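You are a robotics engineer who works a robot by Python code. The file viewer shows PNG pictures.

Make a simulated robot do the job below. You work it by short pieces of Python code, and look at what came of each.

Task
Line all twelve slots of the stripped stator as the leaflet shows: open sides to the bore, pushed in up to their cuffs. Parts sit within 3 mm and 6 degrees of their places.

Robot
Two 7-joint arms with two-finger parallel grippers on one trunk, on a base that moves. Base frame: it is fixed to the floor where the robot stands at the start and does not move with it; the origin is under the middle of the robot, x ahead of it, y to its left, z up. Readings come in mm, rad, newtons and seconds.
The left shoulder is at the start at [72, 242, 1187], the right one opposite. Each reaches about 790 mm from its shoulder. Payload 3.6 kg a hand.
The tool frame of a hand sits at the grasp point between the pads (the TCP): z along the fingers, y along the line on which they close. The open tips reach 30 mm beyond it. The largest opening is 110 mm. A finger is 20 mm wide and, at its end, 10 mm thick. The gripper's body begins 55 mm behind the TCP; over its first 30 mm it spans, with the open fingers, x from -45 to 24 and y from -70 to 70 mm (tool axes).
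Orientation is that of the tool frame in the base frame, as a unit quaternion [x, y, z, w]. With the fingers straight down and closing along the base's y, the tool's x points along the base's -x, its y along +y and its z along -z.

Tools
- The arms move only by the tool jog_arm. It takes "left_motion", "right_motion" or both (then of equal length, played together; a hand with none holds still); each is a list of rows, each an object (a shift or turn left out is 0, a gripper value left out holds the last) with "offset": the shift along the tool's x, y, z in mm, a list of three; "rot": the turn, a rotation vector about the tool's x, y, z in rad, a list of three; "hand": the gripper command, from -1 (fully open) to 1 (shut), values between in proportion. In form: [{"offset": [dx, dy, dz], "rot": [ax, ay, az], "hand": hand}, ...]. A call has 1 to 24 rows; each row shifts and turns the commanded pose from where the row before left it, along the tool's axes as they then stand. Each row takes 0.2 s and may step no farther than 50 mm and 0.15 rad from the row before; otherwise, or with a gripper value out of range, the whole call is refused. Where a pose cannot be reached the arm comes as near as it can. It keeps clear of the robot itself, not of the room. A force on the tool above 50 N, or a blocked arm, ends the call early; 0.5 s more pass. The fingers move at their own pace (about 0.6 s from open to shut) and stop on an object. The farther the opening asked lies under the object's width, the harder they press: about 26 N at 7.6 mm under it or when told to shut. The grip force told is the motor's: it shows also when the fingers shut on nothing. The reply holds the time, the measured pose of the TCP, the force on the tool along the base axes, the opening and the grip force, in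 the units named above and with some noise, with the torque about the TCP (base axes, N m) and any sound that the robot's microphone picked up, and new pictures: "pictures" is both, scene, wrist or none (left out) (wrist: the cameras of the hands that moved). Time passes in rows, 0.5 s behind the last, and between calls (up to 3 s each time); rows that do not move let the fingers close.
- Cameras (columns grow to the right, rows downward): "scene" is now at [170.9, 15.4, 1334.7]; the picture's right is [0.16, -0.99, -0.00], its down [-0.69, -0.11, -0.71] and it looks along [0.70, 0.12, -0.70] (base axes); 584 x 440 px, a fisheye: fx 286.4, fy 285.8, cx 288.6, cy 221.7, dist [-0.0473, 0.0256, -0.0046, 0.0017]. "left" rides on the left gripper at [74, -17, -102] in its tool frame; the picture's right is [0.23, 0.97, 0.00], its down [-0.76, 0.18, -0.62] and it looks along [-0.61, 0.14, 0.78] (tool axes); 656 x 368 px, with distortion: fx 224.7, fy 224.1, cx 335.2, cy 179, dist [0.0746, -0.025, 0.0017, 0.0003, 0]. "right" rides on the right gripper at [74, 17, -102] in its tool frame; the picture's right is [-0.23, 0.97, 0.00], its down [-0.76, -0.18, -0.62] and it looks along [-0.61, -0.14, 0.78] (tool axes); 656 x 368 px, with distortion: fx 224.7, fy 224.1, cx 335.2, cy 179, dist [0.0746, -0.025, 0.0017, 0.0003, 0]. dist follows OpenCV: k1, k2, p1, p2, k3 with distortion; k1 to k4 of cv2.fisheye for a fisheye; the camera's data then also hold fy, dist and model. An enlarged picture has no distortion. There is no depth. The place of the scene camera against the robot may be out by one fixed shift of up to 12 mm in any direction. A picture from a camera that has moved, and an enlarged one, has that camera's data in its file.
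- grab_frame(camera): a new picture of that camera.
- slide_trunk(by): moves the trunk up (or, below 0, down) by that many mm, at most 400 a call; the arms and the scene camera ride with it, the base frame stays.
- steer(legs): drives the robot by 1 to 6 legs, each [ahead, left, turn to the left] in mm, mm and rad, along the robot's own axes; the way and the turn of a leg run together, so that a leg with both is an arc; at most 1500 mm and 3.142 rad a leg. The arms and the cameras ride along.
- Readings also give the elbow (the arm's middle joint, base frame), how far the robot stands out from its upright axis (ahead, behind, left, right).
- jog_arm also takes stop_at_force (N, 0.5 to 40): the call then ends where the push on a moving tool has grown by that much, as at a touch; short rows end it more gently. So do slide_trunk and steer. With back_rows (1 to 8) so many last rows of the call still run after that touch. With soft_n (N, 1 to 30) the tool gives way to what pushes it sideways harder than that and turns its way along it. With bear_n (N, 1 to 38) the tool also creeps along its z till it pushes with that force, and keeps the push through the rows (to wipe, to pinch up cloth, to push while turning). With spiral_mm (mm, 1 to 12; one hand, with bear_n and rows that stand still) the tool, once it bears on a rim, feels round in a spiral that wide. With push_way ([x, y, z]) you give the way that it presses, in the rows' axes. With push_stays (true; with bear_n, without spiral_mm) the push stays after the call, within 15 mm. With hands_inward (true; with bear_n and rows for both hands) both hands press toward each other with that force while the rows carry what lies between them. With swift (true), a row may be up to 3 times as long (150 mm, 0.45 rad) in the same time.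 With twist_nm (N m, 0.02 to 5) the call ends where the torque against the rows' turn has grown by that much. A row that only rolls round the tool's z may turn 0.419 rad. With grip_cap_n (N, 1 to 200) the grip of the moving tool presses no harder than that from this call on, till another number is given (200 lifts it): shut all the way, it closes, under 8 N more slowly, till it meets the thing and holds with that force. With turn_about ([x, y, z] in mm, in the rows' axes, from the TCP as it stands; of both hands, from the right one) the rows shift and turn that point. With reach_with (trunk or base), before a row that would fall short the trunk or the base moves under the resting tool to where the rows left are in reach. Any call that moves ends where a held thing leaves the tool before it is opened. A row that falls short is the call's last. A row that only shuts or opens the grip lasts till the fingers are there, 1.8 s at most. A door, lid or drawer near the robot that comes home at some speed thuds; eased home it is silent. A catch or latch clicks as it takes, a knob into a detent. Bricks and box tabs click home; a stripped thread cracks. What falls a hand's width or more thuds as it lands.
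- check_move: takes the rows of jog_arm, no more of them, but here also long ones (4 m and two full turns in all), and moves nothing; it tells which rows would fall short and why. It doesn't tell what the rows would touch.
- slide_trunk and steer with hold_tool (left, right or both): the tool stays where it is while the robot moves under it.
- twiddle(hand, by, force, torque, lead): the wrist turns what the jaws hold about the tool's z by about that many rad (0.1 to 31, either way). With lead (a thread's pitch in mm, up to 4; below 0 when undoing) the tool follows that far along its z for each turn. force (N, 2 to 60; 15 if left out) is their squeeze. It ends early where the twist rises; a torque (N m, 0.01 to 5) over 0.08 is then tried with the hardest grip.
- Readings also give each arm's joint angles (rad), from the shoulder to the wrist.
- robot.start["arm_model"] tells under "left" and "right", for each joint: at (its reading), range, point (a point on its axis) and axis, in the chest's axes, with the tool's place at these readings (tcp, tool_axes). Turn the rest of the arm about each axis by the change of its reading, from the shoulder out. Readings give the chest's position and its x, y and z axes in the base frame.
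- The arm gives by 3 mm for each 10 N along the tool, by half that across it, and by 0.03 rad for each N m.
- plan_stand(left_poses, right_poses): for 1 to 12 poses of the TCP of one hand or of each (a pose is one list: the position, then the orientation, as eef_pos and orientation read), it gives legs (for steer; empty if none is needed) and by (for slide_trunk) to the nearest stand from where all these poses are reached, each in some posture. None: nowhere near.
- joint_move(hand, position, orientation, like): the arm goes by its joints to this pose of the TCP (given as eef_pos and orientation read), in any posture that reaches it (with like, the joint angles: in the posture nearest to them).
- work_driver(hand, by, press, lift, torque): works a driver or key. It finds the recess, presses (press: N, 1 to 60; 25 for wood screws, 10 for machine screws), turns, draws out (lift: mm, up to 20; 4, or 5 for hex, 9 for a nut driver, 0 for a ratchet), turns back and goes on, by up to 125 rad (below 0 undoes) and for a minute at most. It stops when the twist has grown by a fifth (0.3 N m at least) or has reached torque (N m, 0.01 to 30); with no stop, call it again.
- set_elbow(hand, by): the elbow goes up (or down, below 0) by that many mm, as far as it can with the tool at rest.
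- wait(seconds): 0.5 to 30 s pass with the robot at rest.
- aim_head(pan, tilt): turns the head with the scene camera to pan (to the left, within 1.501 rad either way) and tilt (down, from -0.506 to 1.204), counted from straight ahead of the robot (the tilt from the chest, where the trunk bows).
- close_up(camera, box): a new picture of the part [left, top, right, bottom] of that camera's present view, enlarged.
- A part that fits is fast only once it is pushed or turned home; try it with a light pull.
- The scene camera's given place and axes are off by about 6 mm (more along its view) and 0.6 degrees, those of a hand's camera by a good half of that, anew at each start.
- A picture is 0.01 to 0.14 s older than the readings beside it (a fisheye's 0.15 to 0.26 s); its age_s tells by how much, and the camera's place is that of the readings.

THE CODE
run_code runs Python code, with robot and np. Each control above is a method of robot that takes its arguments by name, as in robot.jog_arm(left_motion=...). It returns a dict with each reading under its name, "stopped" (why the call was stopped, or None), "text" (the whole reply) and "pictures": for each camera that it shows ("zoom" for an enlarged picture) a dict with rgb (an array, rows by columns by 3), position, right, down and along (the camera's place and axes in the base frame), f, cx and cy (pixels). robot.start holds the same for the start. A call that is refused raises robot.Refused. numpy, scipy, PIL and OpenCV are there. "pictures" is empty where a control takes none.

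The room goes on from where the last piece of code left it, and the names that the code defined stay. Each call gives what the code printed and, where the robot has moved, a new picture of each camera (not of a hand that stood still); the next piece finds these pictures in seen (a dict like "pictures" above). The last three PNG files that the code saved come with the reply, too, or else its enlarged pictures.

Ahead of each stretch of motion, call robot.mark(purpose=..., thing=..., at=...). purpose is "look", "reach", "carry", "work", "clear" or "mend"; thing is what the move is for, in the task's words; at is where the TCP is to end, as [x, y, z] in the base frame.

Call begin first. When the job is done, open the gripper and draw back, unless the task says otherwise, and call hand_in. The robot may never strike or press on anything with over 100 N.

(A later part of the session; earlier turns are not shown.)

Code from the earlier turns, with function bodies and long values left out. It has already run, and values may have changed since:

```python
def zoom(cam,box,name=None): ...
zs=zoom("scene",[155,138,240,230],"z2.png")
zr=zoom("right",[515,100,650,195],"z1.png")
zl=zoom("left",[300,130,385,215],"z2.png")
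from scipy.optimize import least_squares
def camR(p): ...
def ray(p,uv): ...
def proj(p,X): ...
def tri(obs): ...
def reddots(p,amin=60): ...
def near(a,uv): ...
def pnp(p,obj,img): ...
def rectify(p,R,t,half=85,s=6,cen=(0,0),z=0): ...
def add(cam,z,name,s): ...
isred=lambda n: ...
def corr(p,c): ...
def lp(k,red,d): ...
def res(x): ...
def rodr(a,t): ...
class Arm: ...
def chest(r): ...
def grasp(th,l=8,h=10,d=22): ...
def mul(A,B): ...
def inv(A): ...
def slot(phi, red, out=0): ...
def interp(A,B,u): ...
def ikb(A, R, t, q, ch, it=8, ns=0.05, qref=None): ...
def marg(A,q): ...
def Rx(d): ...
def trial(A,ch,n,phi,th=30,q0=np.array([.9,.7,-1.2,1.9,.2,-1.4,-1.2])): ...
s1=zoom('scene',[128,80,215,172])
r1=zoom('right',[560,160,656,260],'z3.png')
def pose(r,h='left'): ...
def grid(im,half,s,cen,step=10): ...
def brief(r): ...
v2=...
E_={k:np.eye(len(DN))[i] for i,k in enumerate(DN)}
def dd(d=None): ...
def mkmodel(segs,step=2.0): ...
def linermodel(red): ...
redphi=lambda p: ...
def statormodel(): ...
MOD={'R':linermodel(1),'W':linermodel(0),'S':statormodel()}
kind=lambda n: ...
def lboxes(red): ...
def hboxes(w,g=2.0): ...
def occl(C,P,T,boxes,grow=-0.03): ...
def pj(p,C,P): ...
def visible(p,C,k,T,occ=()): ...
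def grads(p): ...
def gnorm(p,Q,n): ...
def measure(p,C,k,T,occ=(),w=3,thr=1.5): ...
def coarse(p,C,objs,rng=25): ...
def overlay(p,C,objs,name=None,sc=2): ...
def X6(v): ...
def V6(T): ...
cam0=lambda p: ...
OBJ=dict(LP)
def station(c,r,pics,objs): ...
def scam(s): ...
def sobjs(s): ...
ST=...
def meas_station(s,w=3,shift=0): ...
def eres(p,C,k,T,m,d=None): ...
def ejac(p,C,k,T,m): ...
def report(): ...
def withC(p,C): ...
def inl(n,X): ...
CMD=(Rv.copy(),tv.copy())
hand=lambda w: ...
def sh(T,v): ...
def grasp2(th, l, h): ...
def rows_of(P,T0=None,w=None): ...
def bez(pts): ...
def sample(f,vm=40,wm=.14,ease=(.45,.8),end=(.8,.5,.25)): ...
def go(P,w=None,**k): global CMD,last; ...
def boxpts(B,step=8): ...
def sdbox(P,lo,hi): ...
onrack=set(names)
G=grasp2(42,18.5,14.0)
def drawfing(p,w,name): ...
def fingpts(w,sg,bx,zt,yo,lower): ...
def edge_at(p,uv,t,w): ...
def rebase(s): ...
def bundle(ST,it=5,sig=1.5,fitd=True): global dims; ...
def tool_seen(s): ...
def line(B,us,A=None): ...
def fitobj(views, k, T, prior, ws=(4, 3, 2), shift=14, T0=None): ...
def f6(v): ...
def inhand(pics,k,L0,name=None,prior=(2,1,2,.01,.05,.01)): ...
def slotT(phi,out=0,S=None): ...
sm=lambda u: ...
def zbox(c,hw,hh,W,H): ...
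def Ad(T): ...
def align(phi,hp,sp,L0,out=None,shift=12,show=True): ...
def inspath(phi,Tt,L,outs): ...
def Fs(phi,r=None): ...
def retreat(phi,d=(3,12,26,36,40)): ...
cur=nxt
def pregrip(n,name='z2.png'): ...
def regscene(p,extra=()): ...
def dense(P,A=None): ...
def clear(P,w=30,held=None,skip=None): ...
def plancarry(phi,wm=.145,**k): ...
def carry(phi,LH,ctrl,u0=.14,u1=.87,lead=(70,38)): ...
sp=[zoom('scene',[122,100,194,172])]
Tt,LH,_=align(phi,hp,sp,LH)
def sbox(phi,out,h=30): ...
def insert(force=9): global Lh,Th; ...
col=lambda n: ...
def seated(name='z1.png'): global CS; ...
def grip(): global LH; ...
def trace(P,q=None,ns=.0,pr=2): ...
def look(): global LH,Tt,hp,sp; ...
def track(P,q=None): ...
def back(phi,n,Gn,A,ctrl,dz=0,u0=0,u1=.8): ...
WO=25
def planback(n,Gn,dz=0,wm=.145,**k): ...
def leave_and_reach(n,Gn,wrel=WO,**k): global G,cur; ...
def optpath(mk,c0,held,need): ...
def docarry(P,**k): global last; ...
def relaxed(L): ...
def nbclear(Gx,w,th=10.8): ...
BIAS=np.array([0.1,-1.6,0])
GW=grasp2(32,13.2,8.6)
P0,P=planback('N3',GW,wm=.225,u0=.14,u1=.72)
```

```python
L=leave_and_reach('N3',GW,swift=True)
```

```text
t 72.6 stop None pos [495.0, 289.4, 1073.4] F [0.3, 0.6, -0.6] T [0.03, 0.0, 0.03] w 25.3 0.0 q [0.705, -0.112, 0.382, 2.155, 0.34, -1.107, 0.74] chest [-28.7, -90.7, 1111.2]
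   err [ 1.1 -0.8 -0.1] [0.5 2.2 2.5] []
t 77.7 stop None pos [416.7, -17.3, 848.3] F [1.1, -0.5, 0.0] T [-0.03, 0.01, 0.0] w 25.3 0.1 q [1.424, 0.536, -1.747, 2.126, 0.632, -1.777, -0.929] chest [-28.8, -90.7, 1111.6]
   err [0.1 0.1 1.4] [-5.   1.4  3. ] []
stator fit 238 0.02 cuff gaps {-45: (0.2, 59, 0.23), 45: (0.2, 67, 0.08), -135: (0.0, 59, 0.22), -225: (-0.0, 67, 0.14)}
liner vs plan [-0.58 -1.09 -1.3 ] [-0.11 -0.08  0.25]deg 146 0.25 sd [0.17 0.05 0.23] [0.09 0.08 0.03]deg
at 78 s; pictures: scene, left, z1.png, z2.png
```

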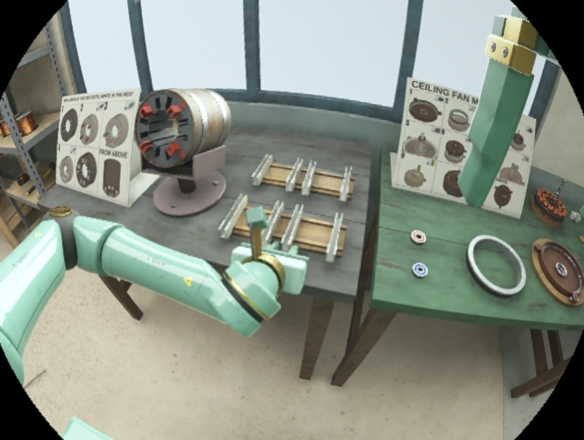

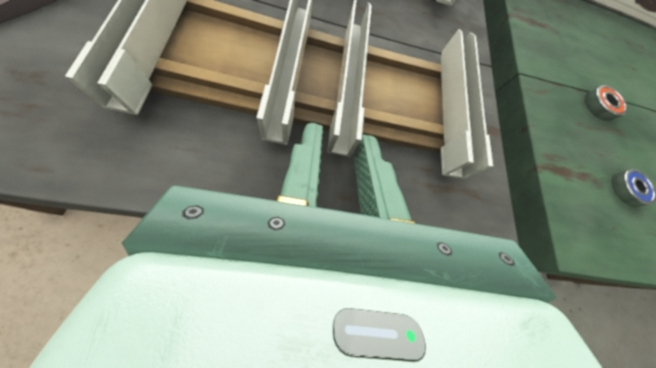

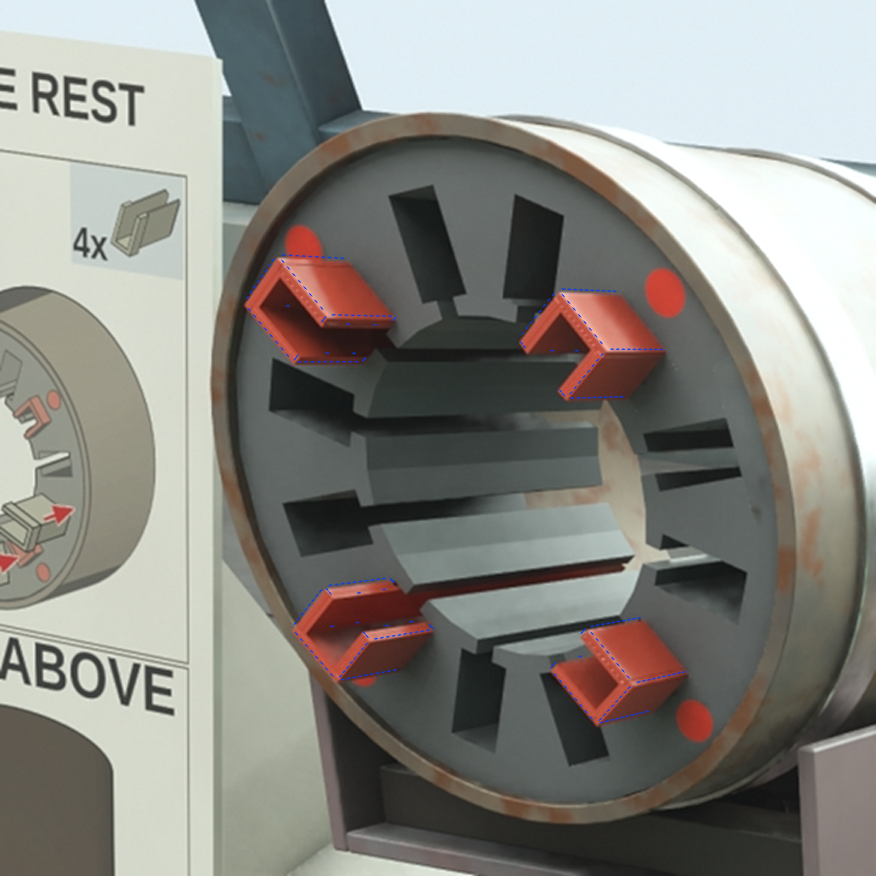

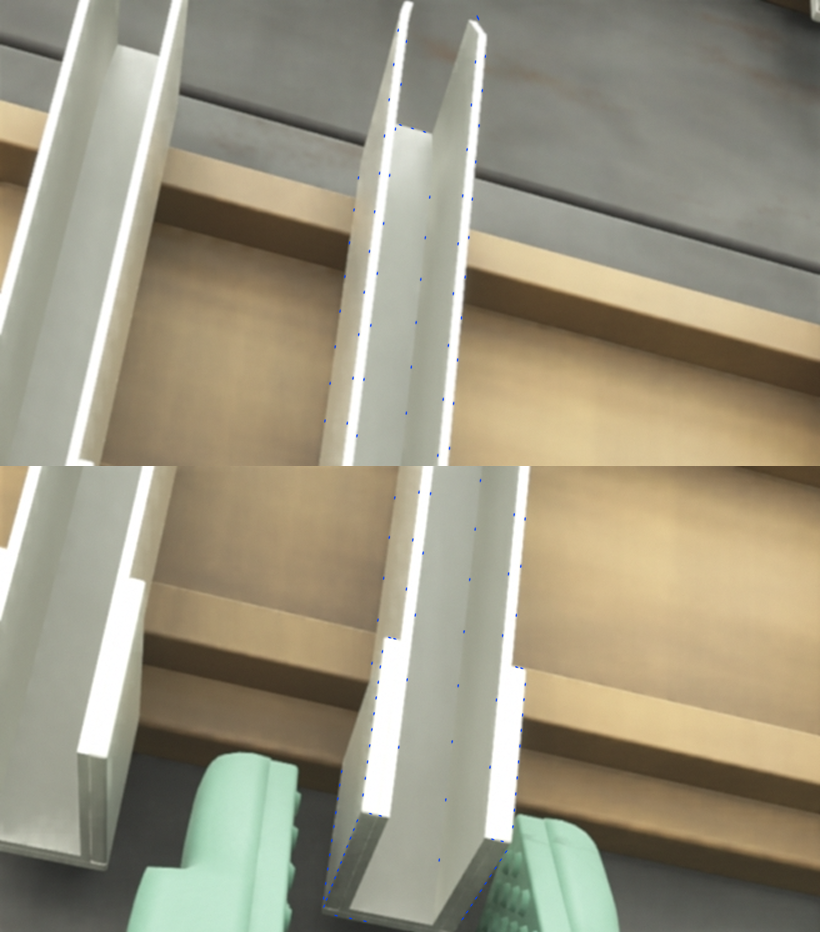

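```python
last=robot.wait(seconds=.5);L=pregrip(cur)
def rackpose():
    pics=[zoom('left',[240,0,400,90]),zoom('left',[245,75,405,165]),zoom('left',[390,20,560,185]),zoom('left',[60,0,260,120])]
    s=station('l',last,pics,sorted(onrack));s['cmd']=(CMD[0],CMD[1]+BIAS);rebase(s)
    for w,shf in ((4,14),(3,0),(2,0)):
        meas_station(s,w,shf)
        for _ in range(4):
            W=np.diag(1/np.array([1.5]*3+[.004]*3));H=W@W;b=H@s['n']
            for p,n,m in s['m']:
                r,Jc,_,_=ejac(p,scam(s),kind(n),OBJ[n],m);ww=1/np.sqrt(1+(r/max(.5,1.5*np.median(np.abs(r))))**2);J=Jc*ww[:,None];H=H+J.T@J;b=b+J.T@(r*ww)
            s['n']=s['n']-np.linalg.solve(H,b)
    T=tool_seen(s);L=mul(inv(T),OBJ[cur]);print('by all liners',f6(V6(mul(G,L))),(T[1]-CMD[1]).round(2));return L
L2=rackpose()
```

```text
liner vs plan [-0.66 -1.16 -0.65] [-0.06 -0.13  0.29]deg 146 0.25 sd [0.17 0.05 0.23] [0.09 0.08 0.03]deg
by all liners [-0.86 -1.09 -0.38] [-0.01 -0.04  0.29]deg [ 1.1  -0.53  0.4 ]
at 78 s; pictures: scene, z2.png
```

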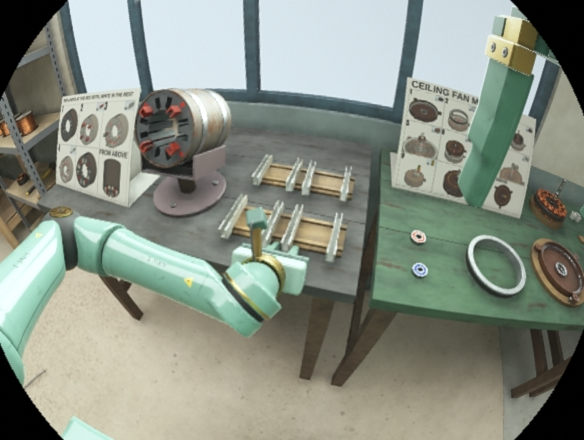

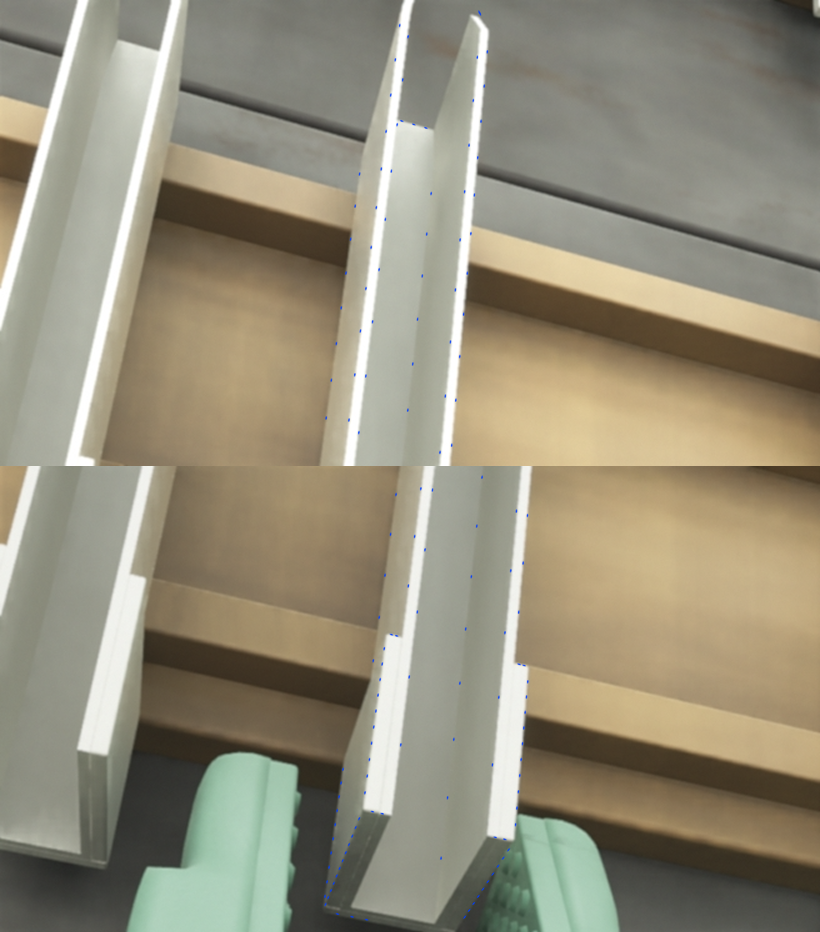

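```python
def grip(L=None):
    global LH
    if L is None: r=go([CMD],w=0)
    else:
        v=V6(mul(G,L))[:3]-[0,-.35,0];v[2]=np.clip(v[2],-1.5,1.5);T=(CMD[0],CMD[1]+OBJ[cur][0]@v)
        r=go([T,T],w=[WO,0]) if np.linalg.norm(v)>.7 else go([CMD],w=0)
    L=pregrip(cur,None);print('finger-neighbour room',[nbclear(inv(L),w) for w in (15.4,19)]);LH=relaxed(L);onrack.discard(cur)
grip(interp(L,L2,.5));phi=75;WD=266
P=plancarry(phi,lead=(55,28));ins=[mul(slotT(phi,o),inv(LH)) for o in (75,50,25,0)];trace(P+ins,pr=4);print(clear(ins[-1:],16))
```

```text
t 78.9 stop None pos [416.0, -17.9, 847.4] F [-0.9, 0.2, 0.8] T [-0.03, -0.05, 0.01] w 15.5 26.2 q [1.419, 0.529, -1.744, 2.124, 0.635, -1.791, -0.922] chest [-28.9, -90.6, 1111.6]
   err [-0.1 -0.   1.7] [ 1.5  0.4 -0.4] []
liner vs plan [ 0.01 -0.25 -0.32] [-0.09 -0.41 -0.77]deg 119 0.21 sd [0.22 0.07 0.29] [0.11 0.09 0.04]deg
finger-neighbour room [1.93, 0.48]
16 {'stator': 27.5, 'cradle': 68.5, 'table': 38.4, 'leaf': 56.6, 'liners': 11.6, 'rack': 33.5, 'cuffs': 22.4} 9.3 (array([ 1.82,  1.38, -1.49,  2.32,  1.06, -1.78, -2.68]), 'margin 0.08 err 0.0 step 0.23')
[[414, -17, 868], [415, -11, 901], [417, 6, 941], [417, 30, 977], [415, 57, 1009], [411, 88, 1039], [406, 121, 1065], [400, 157, 1088], [393, 195, 1106], [387, 231, 1118], [382, 264, 1121], [381, 292, 1115], [386, 315, 1095], [400, 321, 1070], [414, 320, 1058], [422, 319, 1054]]
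every row is in reach
0 [ 1.45  0.54 -1.71  2.16  0.7  -1.82 -0.93] 0.0 [ 254.  288. 1007.] [254.   1. 968.]
4 [ 1.77  0.73 -1.53  2.36  1.28 -2.06 -1.15] 0.0 [ 241.  338. 1103.] [ 256.   49. 1113.]
8 [ 2.04  1.09 -1.42  2.42  1.65 -2.17 -1.77] 0.0 [ 154.  415. 1152.] [ 240.  143. 1206.]
12 [ 1.92  1.45 -1.41  2.43  1.28 -1.9  -2.63] 0.0 [  57.  457. 1120.] [ 233.  234. 1175.]
16 [ 1.8   1.32 -1.51  2.24  1.02 -1.75 -2.69] 0.0 [  96.  446. 1109.] [ 293.  235. 1125.]
19 [ 1.75  1.13 -1.54  1.97  0.9  -1.62 -2.73] 0.0 [ 148.  421. 1101.] [ 363.  227. 1099.]
{'stator': 4.6, 'cradle': 25.5, 'table': 162.7, 'leaf': 45.4, 'liners': 186.2, 'rack': 196.9, 'cuffs': 2.7}
at 79 s; pictures: scene, left, 192_zoom.png, 193_zoom.png
```

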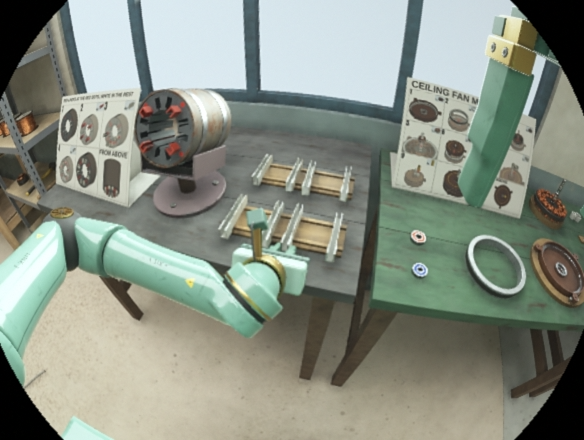

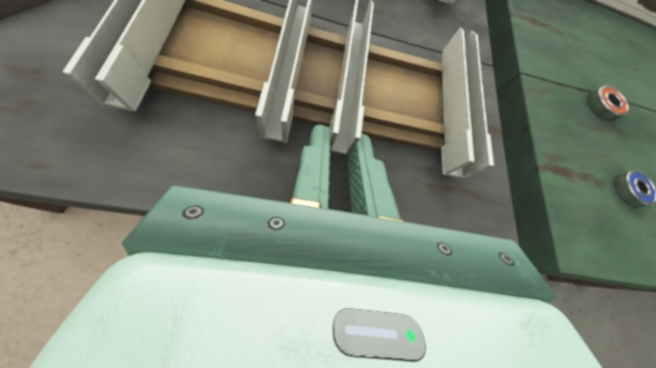

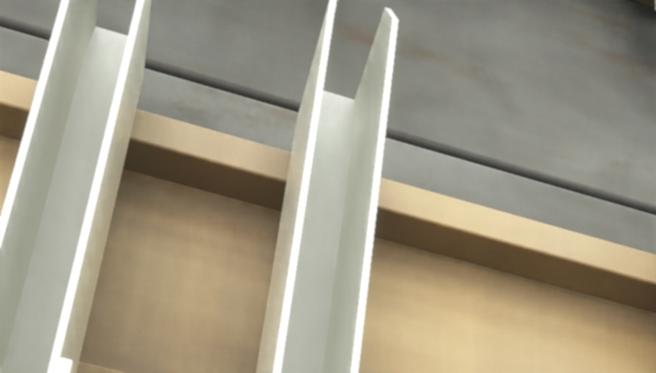

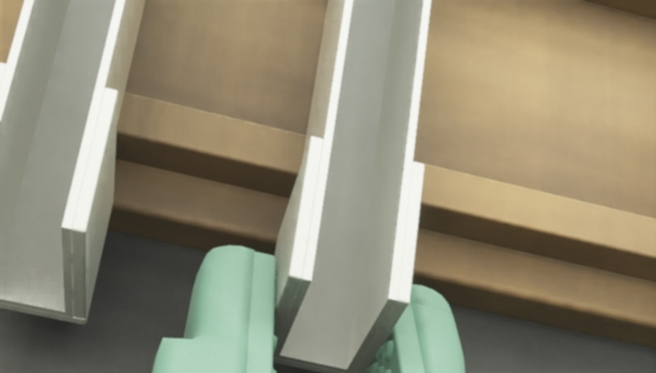

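```python
docarry(P)
```

```text
t 82.6 stop None pos [422.2, 318.5, 1055.5] F [0.2, -0.1, -0.3] T [0.01, 0.03, 0.01] w 15.4 26.0 q [1.78, 1.375, -1.449, 2.321, 1.07, -1.799, -2.681] chest [-28.8, -90.5, 1111.1]
   err [ 0.6 -0.9 -0.7] [-1.2 -1.4  1.5] []
[('hS', 7, 0.06), ('hL', 52, 0.26), ('hL', 51, 0.25), ('sS', 134, 0.02), ('sL', 86, 0.24)]
tip error [ 1.3  -0.11  1.72] [ 0.29 -0.13 -0.29]deg sd [0.44 0.09 0.43] [0.16 0.16 0.09]deg
tool vs cmd [ 1.81 -0.44  0.38] [0.01 0.22 0.13]deg world [ 1.33 -1.32  0.28] | in hand [-0.01 -0.15 -0.25] [ 0.08 -0.21 -0.5 ]deg
at 83 s; pictures: scene, left, z1.png, z2.png
```

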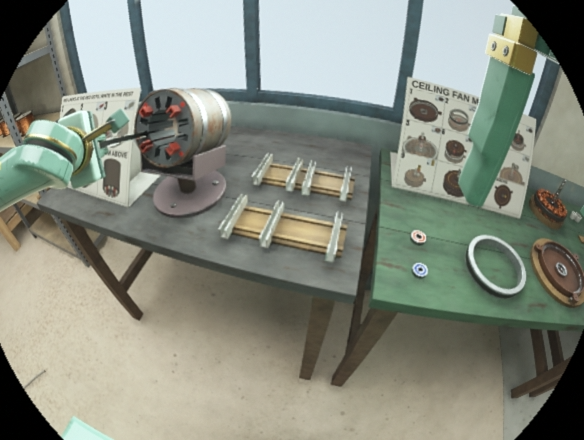

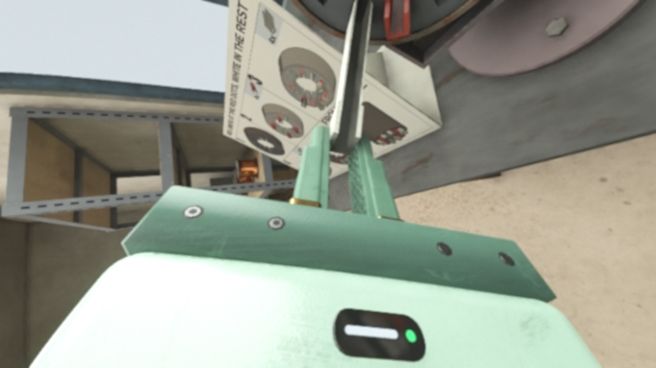

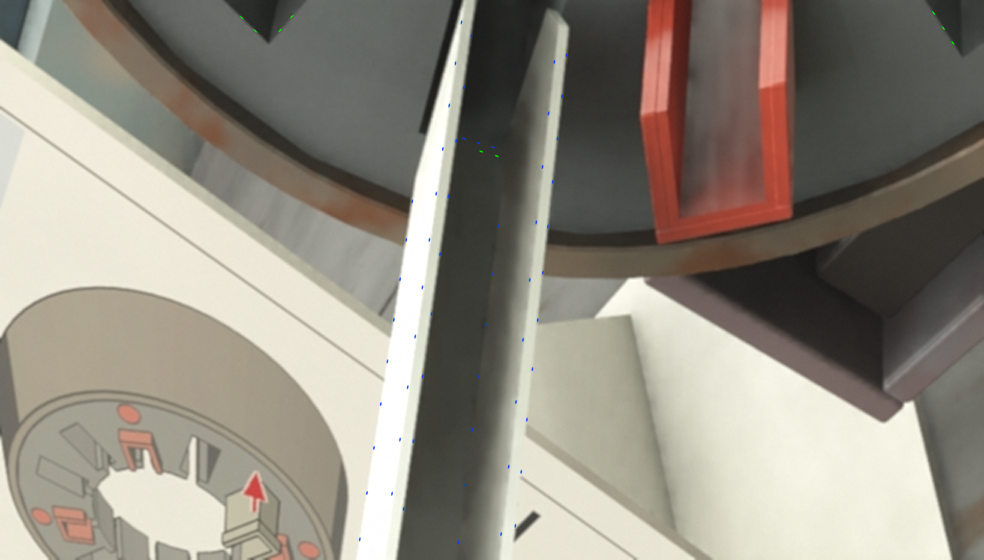

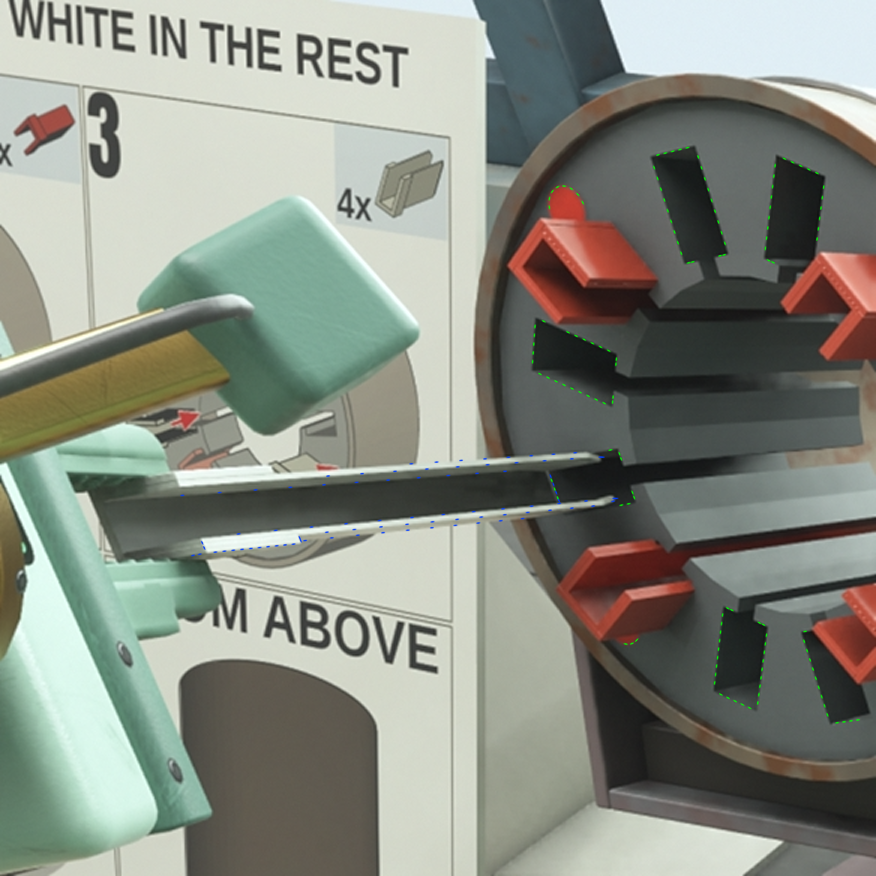

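```python
TH=np.arange(180)*np.pi/90+.01
def ring(R,x): return np.c_[np.full(180,x),R*np.cos(TH),R*np.sin(TH)]
RT=np.c_[0*TH,-np.sin(TH),np.cos(TH)]
views=[(zs,scam(ST[0])),(zr,scam(ST[1])),(zl,scam(ST[2])),(s1,scam(ST[3])),(r1,scam(ST[4])),(v2['pics'][0],scam(ST[6]))]
rims=[]
for x0 in ([81.7,-3.],[77.5,-3.]):
    x0=np.array(x0)
    for w_ in (4,3,2):
        ms=[]
        for p,C in views:
            Cs=mul(inv(OBJ['S']),C);X=ring(*x0);uv=pj(p,Cs,X);t=pj(p,Cs,X+RT)-uv;t/=np.linalg.norm(t,axis=1)[:,None];h,w=p['rgb'].shape[:2]
            ok=(uv[:,0]>8)&(uv[:,0]<w-9)&(uv[:,1]>8)&(uv[:,1]<h-9);ms.append((p,Cs,ok,*edge_at(p,uv[ok],t[ok],w_)))
        so=least_squares(lambda x:np.concatenate([((pj(p,Cs,ring(*x)[ok])-m)*n).sum(1) for p,Cs,ok,m,n in ms]),x0,loss='cauchy',f_scale=.6);x0=so.x
    print(x0,np.median(np.abs(so.fun)));rims.append(x0)
M,Tn=statormodel();one=E_['rd']/dd()['rd']
MOD['S']=(np.concatenate([M]+[ring(*x)[:,:,None]*one for x in rims]),np.r_[Tn,RT,RT])
hp=[zoom('left',[280,0,440,90]),zoom('left',[270,82,420,167]),zoom('left',[385,0,505,68])]
T_old,L_old=Tt,LH
Tt,LH,_=align(phi,hp,sp,LH)
```

```text
[82.711 -2.71 ] 0.2568266857027467
[77.897 -2.379] 0.4975426163474472
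[('hS', 75, 0.24), ('hS', 46, 0.22), ('hL', 53, 0.25), ('hL', 61, 0.5), ('sS', 329, 0.26), ('sL', 88, 0.25)]
tip error [ 1.5  -0.16  1.18] [ 0.29  0.06 -0.31]deg sd [0.21 0.07 0.31] [0.13 0.17 0.07]deg
tool vs cmd [ 2.07 -0.59  0.16] [-0.06  0.07  0.1 ]deg world [ 1.33 -1.61  0.52] | in hand [ 0.25 -0.29 -0.7 ] [ 0.14 -0.17 -0.47]deg
at 83 s; pictures: z1.png, z2.png
```

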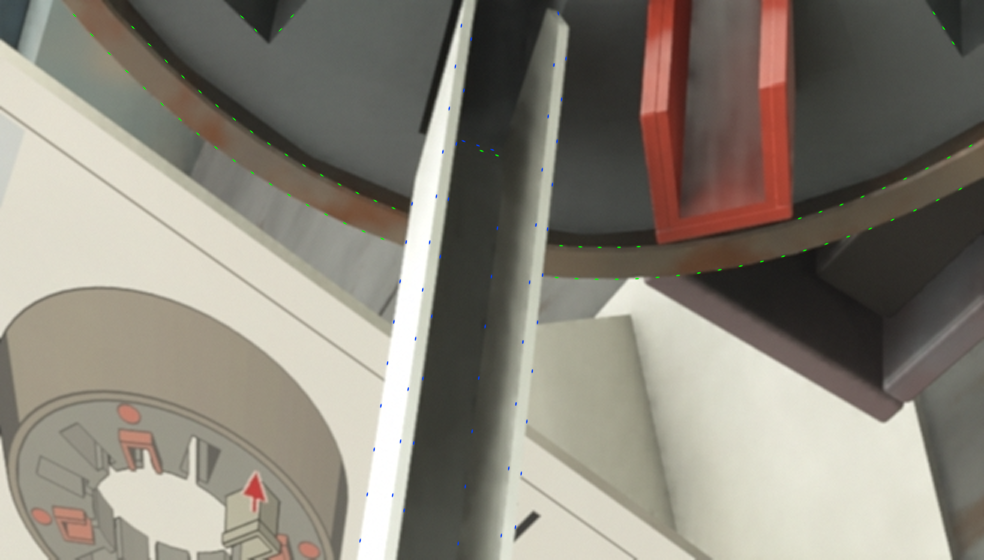

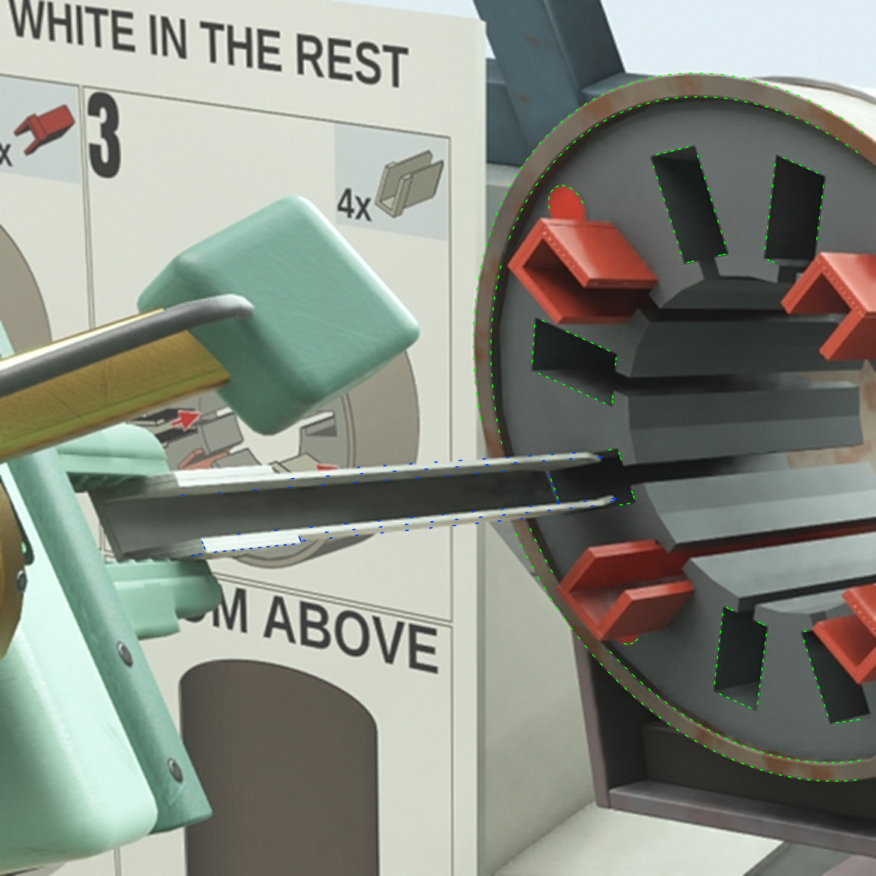

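```python
def look():
    global Tt,LH,hp,sp
    hp=[zoom('left',[280,0,440,90]),zoom('left',[270,82,420,167]),zoom('left',[385,0,505,68])];sp=[zoom('scene',sbox(phi,25,36))]
    Tt,LH,_=align(phi,hp,sp,LH)
insert()
```

```text
t 87.9 stop None pos [515.3, 310.0, 1019.1] F [-1.7, -0.2, -0.6] T [0.01, 0.01, -0.03] w 15.4 25.3 q [1.733, 1.14, -1.525, 1.977, 0.885, -1.614, -2.724] chest [-28.3, -90.9, 1111.6]
   err [0.6 0.2 1. ] [ 3.6  3.5 -1.3] []
slot-frame force (array([-1.4, -1.2,  0.1]), array([ 0.02, -0.02, -0.02])) [-0.8  0.1 -0.1]
[('hS', 52, 0.26), ('hS', 58, 0.38), ('hS', 105, 0.25), ('hL', 43, 0.2), ('sS', 143, 0.25)]
tip error [ 1.25 -0.43 -2.52] [0.12 0.49 0.26]deg sd [0.23 0.45 0.75] [0.22 0.27 0.23]deg
tool vs cmd [1.47 0.22 0.13] [0.25 0.09 0.03]deg world [ 0.74 -1.27 -0.21] | in hand [ 0.72 -0.54 -1.73] [ 0.16  0.34 -0.51]deg
at 88 s; pictures: scene, left, z1.png, z2.png
```

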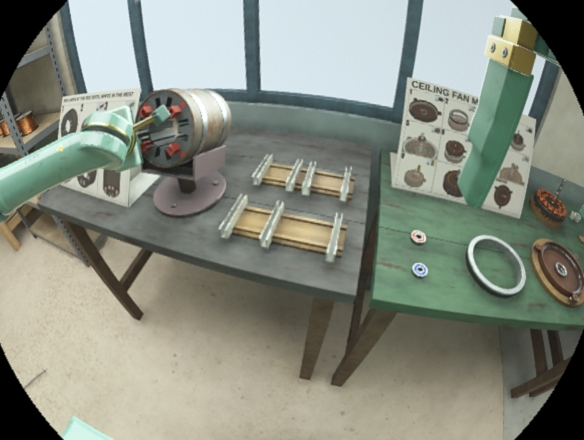

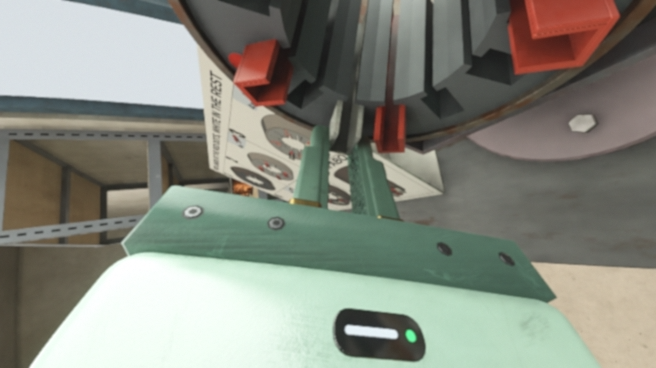

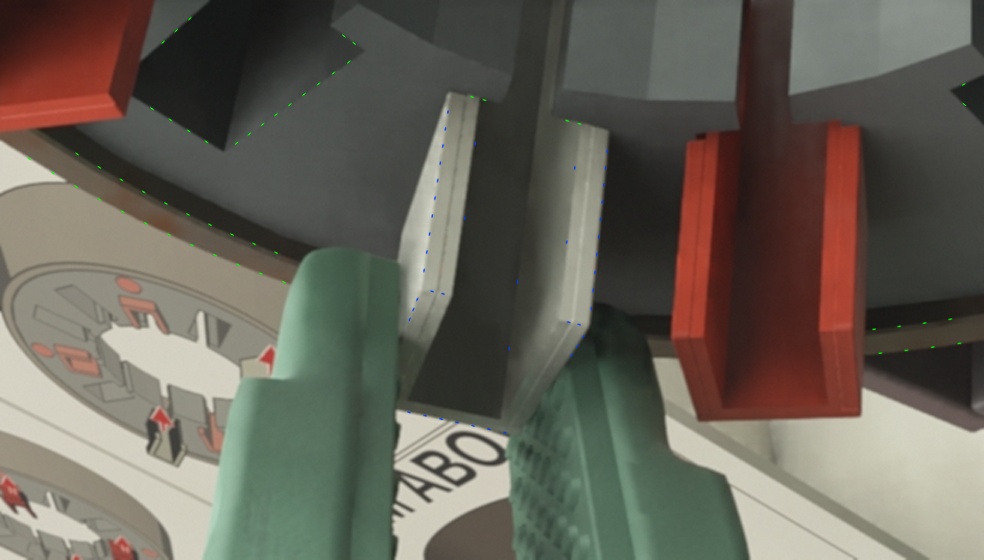

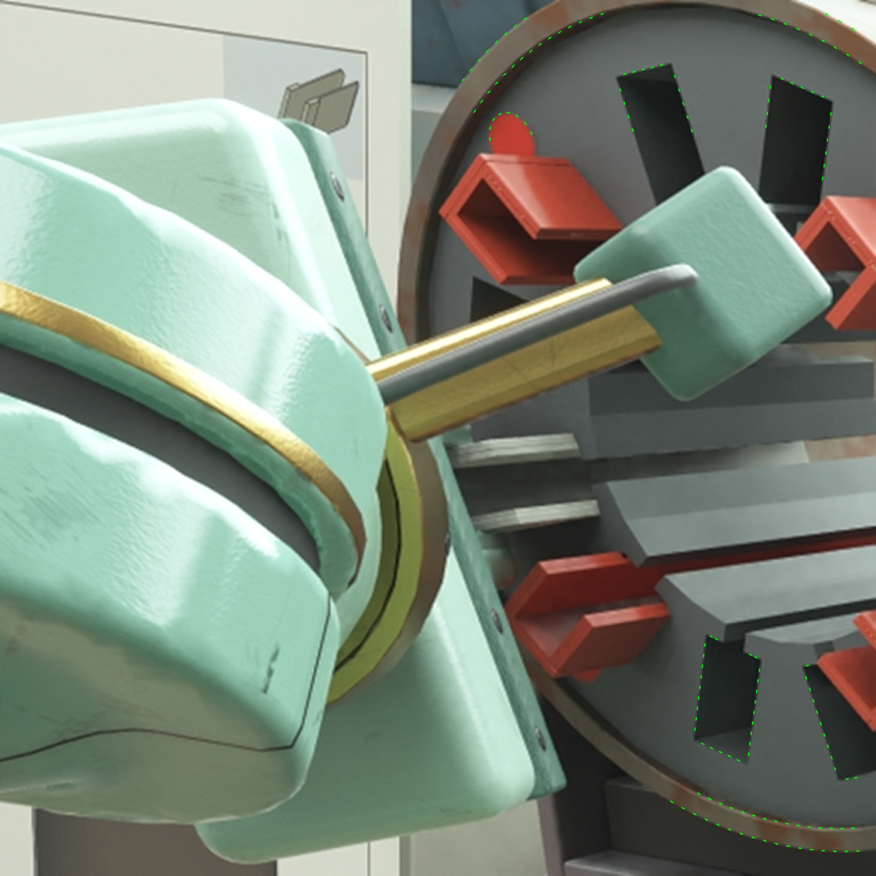

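```python
def leave_and_reach(n,Gn,**k):
    global cur,G,last
    robot.mark(purpose="clear",thing=col(cur)+" liner",at=P0[-1][1].tolist())
    r=go([CMD]+P0,w=[18.9]*4+[WO]*2)
    if r['stopped']: return
    cur=n;G=Gn;robot.mark(purpose="reach",thing=col(n)+" liner",at=P[-1][1].tolist())
    r=go(P+[P[-1]] if len(P)<24 else P,w=WO,**k)
    if r['stopped']: return
    if len(P)==24: last=robot.wait(seconds=.5)
    seated();return pregrip(n)
BIAS=np.array([0.6,-1.1,0.2])
P0,P=planback('N2',GW,u1=.7)
L=leave_and_reach('N2',GW)
```

```text
15 {'stator': 46.8, 'cradle': 58.6, 'table': 46.8, 'leaf': 48.0, 'liners': 14.3, 'rack': 47.3, 'cuffs': 28.9} 
 {'stator': 173.4, 'cradle': 147.6, 'table': 2.8, 'leaf': 305.1, 'liners': 4.3, 'rack': 12.5, 'cuffs': 183.6} (array([ 1.28,  0.69, -1.59,  2.18,  0.54, -1.67, -1.11]), 'margin 0.18 err 0.0 step 0.24')
[[470, 298, 1033], [464, 265, 1028], [457, 224, 1019], [450, 186, 1008], [442, 154, 997], [435, 125, 986], [428, 101, 974], [421, 80, 961], [415, 61, 947], [410, 46, 932], [407, 32, 907], [410, 26, 879], [415, 25, 861], [418, 24, 852], [420, 24, 849]]
every row is in reach
t 89.5 stop None pos [476.2, 313.6, 1033.6] F [-0.7, -0.3, 0.0] T [0.01, -0.02, -0.01] w 25.3 0.0 q [1.749, 1.236, -1.501, 2.124, 0.948, -1.691, -2.7] chest [-28.3, -90.9, 1111.6]
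   err [ 0.3  0.2 -0.9] [ 3.6  3.5 -1.3] []
t 92.8 stop None pos [420.6, 25.1, 848.1] F [0.7, -0.7, -0.1] T [0.01, 0.02, 0.02] w 25.3 0.0 q [1.306, 0.684, -1.611, 2.18, 0.552, -1.681, -1.091] chest [-29.2, -89.9, 1110.8]
   err [-0.1 -1.1  1. ] [ 2.1 -0.5 -1.8] []
stator fit 547 0.25 cuff gaps {-45: (0.3, 59, 0.23), 45: (0.2, 67, 0.18), -135: (0.1, 60, 0.2), -225: (-0.0, 62, 0.18), 75: (-0.6, 71, 0.23)}
liner vs plan [ 0.32 -0.9  -0.43] [ 0.01 -0.23 -0.13]deg 154 0.23 sd [0.15 0.05 0.21] [0.08 0.08 0.03]deg
at 93 s; pictures: scene, left, z1.png, z2.png
```

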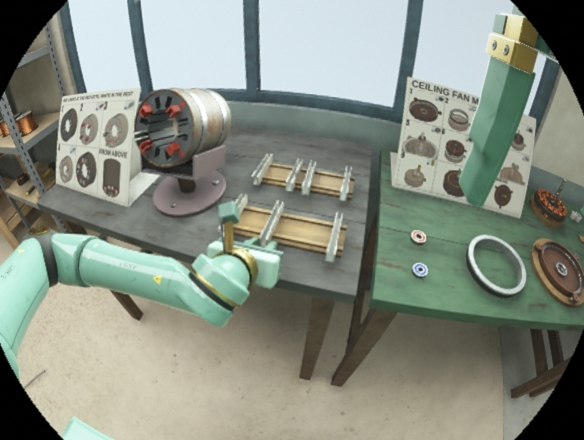

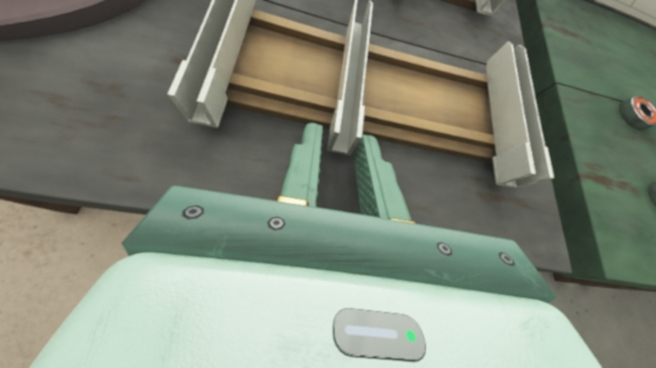

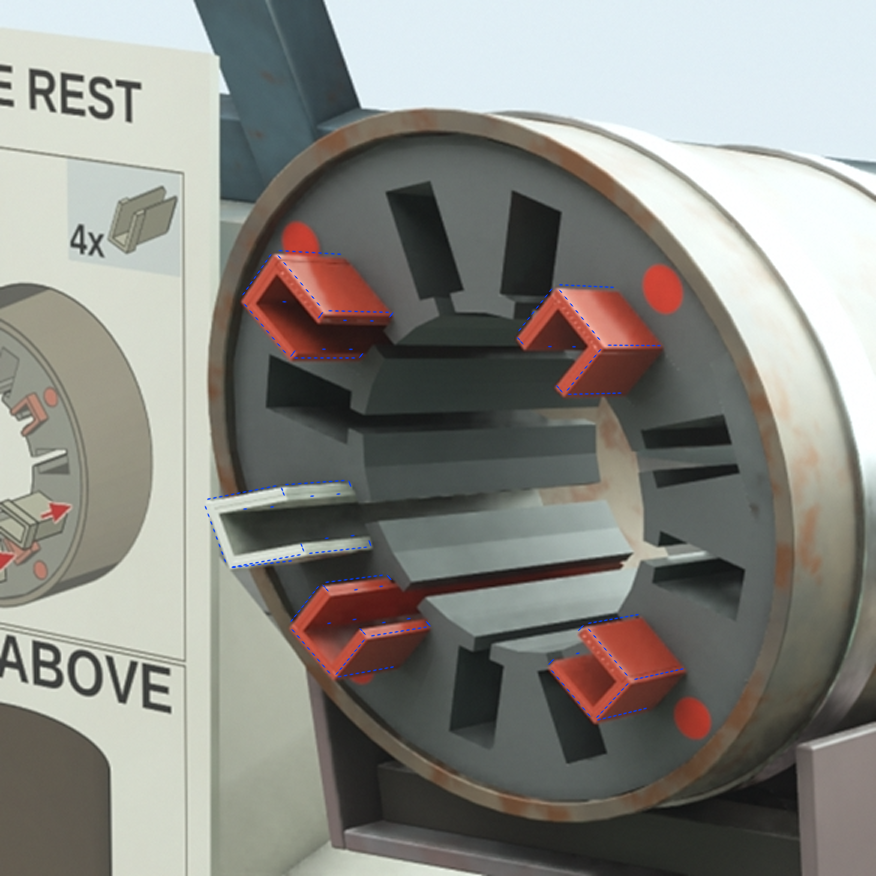

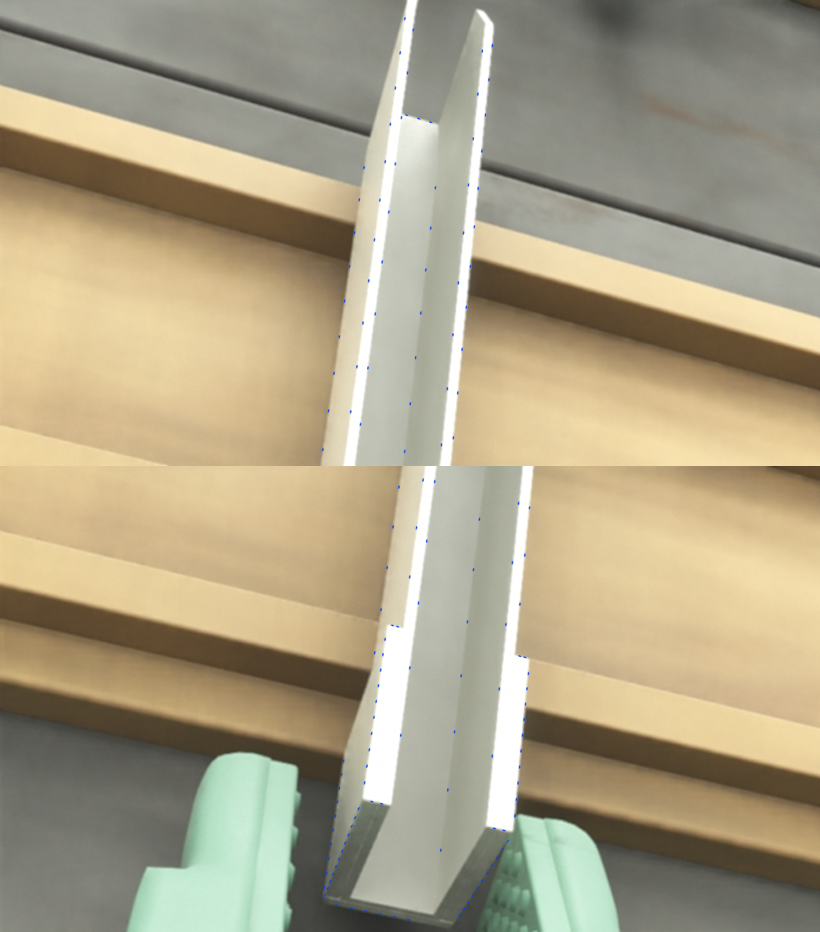

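```python
def okcarry(P):
    c=clear(dense(P)[2:-5],16,inv(LH));c2=clear(dense(P)[-5:],16,inv(LH))['cuffs']
    t=robot.check_move(left_motion=rows_of(P))['text']
    return min(c['stator'],c['cradle'],c['leaf'])>14 and c['cuffs']>12 and c['liners']>7 and c['rack']>10 and c2>6 and t.startswith('every')
grip();phi=15
P=plancarry(phi,lead=(60,30))
if okcarry(P): docarry(P)
```

```text
t 93.4 stop None pos [421.0, 25.0, 848.5] F [-0.7, 0.5, 0.3] T [-0.03, -0.02, 0.0] w 15.3 26.0 q [1.307, 0.684, -1.611, 2.18, 0.553, -1.679, -1.093] chest [-29.2, -90.0, 1110.8]
   err [ 0.5 -1.   1.2] [ 3.  -3.2 -3.7] []
liner vs plan [ 0.04 -0.14 -0.02] [-0.   -0.52 -0.72]deg 127 0.23 sd [0.17 0.06 0.24] [0.1  0.08 0.03]deg
finger-neighbour room [2.0, 0.54]
13 {'stator': 25.2, 'cradle': 48.5, 'table': 37.1, 'leaf': 108.3, 'liners': 54.3, 'rack': 29.6, 'cuffs': 26.2} 9.3 (array([ 1.72,  1.4 , -1.27,  2.2 ,  1.62, -1.6 , -2.12]), 'margin 0.08 err 0.0 step 0.19')
[[420, 24, 867], [428, 27, 899], [434, 42, 937], [429, 64, 972], [418, 91, 1001], [404, 120, 1026], [389, 153, 1047], [374, 189, 1061], [363, 228, 1064], [367, 266, 1050], [382, 282, 1032], [398, 284, 1022], [405, 284, 1019]]
every row is in reach
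t 96.4 stop None pos [407.4, 282.9, 1018.9] F [-0.2, -1.2, 0.1] T [-0.01, 0.0, 0.0] w 15.3 26.1 q [1.695, 1.401, -1.243, 2.206, 1.625, -1.604, -2.122] chest [-29.0, -89.8, 1110.4]
   err [1.8 0.4 1.4] [-2.8  0.9 -0.5] []
[('hS', 91, 0.25), ('hS', 62, 0.25), ('hL', 56, 0.23), ('hL', 61, 0.19), ('sS', 239, 0.25), ('sL', 53, 0.48)]
tip error [ 1.77 -1.93  0.25] [-0.02  0.09 -0.32]deg sd [0.15 0.07 0.1 ] [0.16 0.11 0.13]deg
tool vs cmd [1.35 1.18 1.26] [-0.15 -0.13  0.05]deg world [ 1.59 -1.43 -0.48] | in hand [ 0.05 -0.19 -0.  ] [ 0.02 -0.46 -0.41]deg
at 96 s; pictures: scene, left, z1.png, z2.png
```

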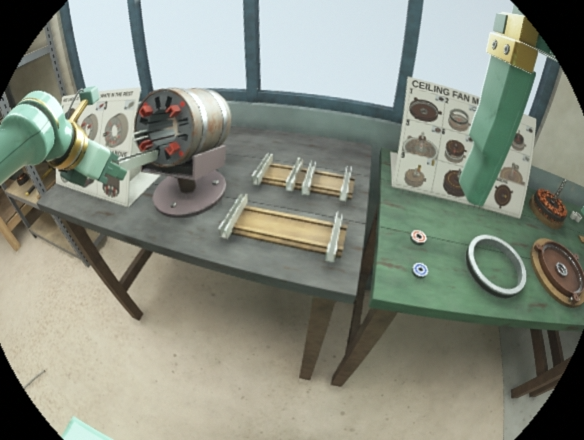

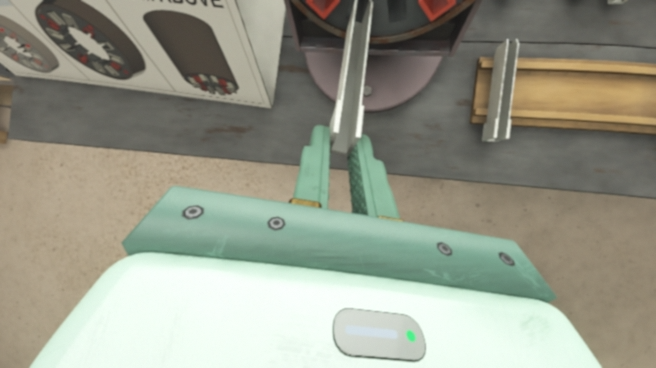

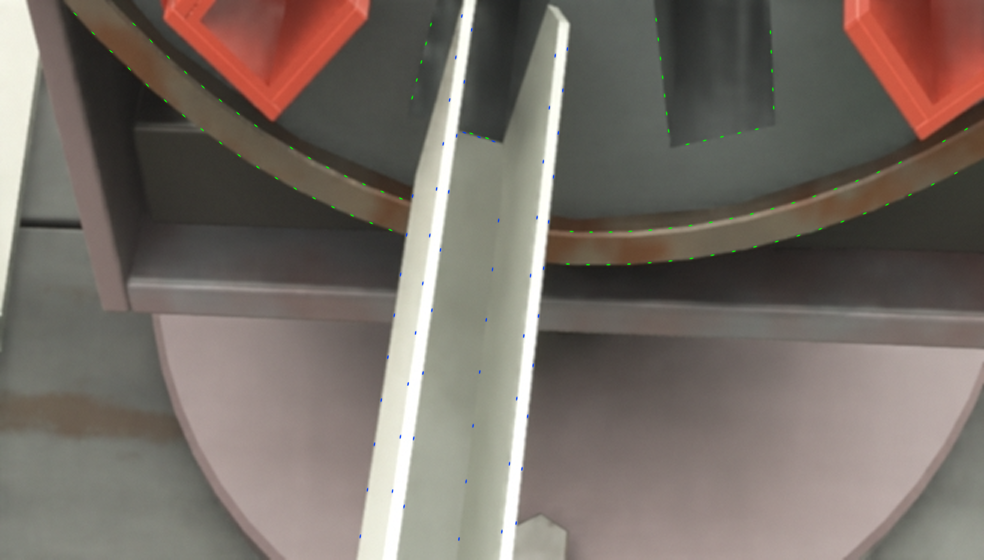

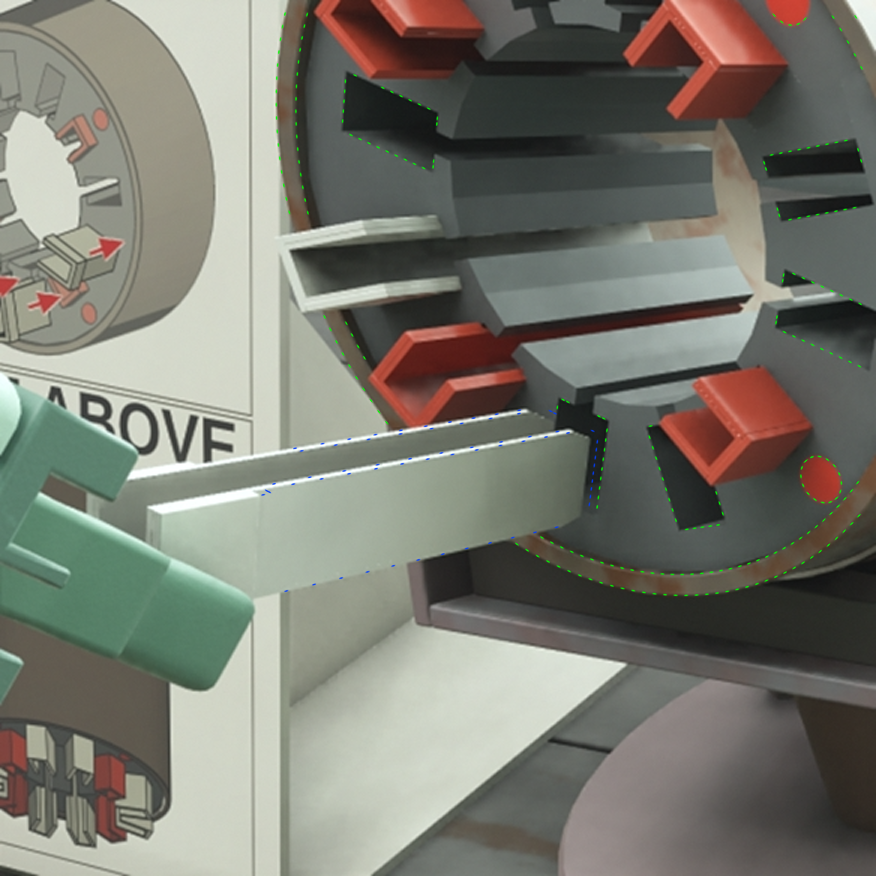

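```python
def docarry(P,**k):
    global last
    robot.mark(purpose="carry",thing=col(cur)+" liner",at=P[-1][1].tolist())
    r=go(P,**k)
    if r['stopped']: return
    last=robot.wait(seconds=.5);look()
last=robot.wait(seconds=.5);brief(last);look()
```

```text
t 96.9 stop None pos [407.5, 282.7, 1018.9] F [0.9, 0.3, 0.0] T [0.01, 0.03, 0.01] w 15.3 26.1 q [1.695, 1.401, -1.243, 2.206, 1.623, -1.604, -2.122] chest [-29.1, -89.8, 1110.5]
[('hS', 93, 0.24), ('hS', 63, 0.24), ('hL', 56, 0.25), ('hL', 61, 0.25), ('sS', 228, 0.25), ('sL', 64, 0.25)]
tip error [ 2.17 -2.13  0.37] [ 0.01 -0.12 -0.28]deg sd [0.13 0.06 0.11] [0.16 0.11 0.12]deg
tool vs cmd [1.36 1.44 1.56] [-0.13  0.05  0.01]deg world [ 1.73 -1.66 -0.77] | in hand [ 0.18 -0.21 -0.21] [ 0.07 -0.48 -0.4 ]deg
at 97 s; pictures: scene, z1.png, z2.png
```

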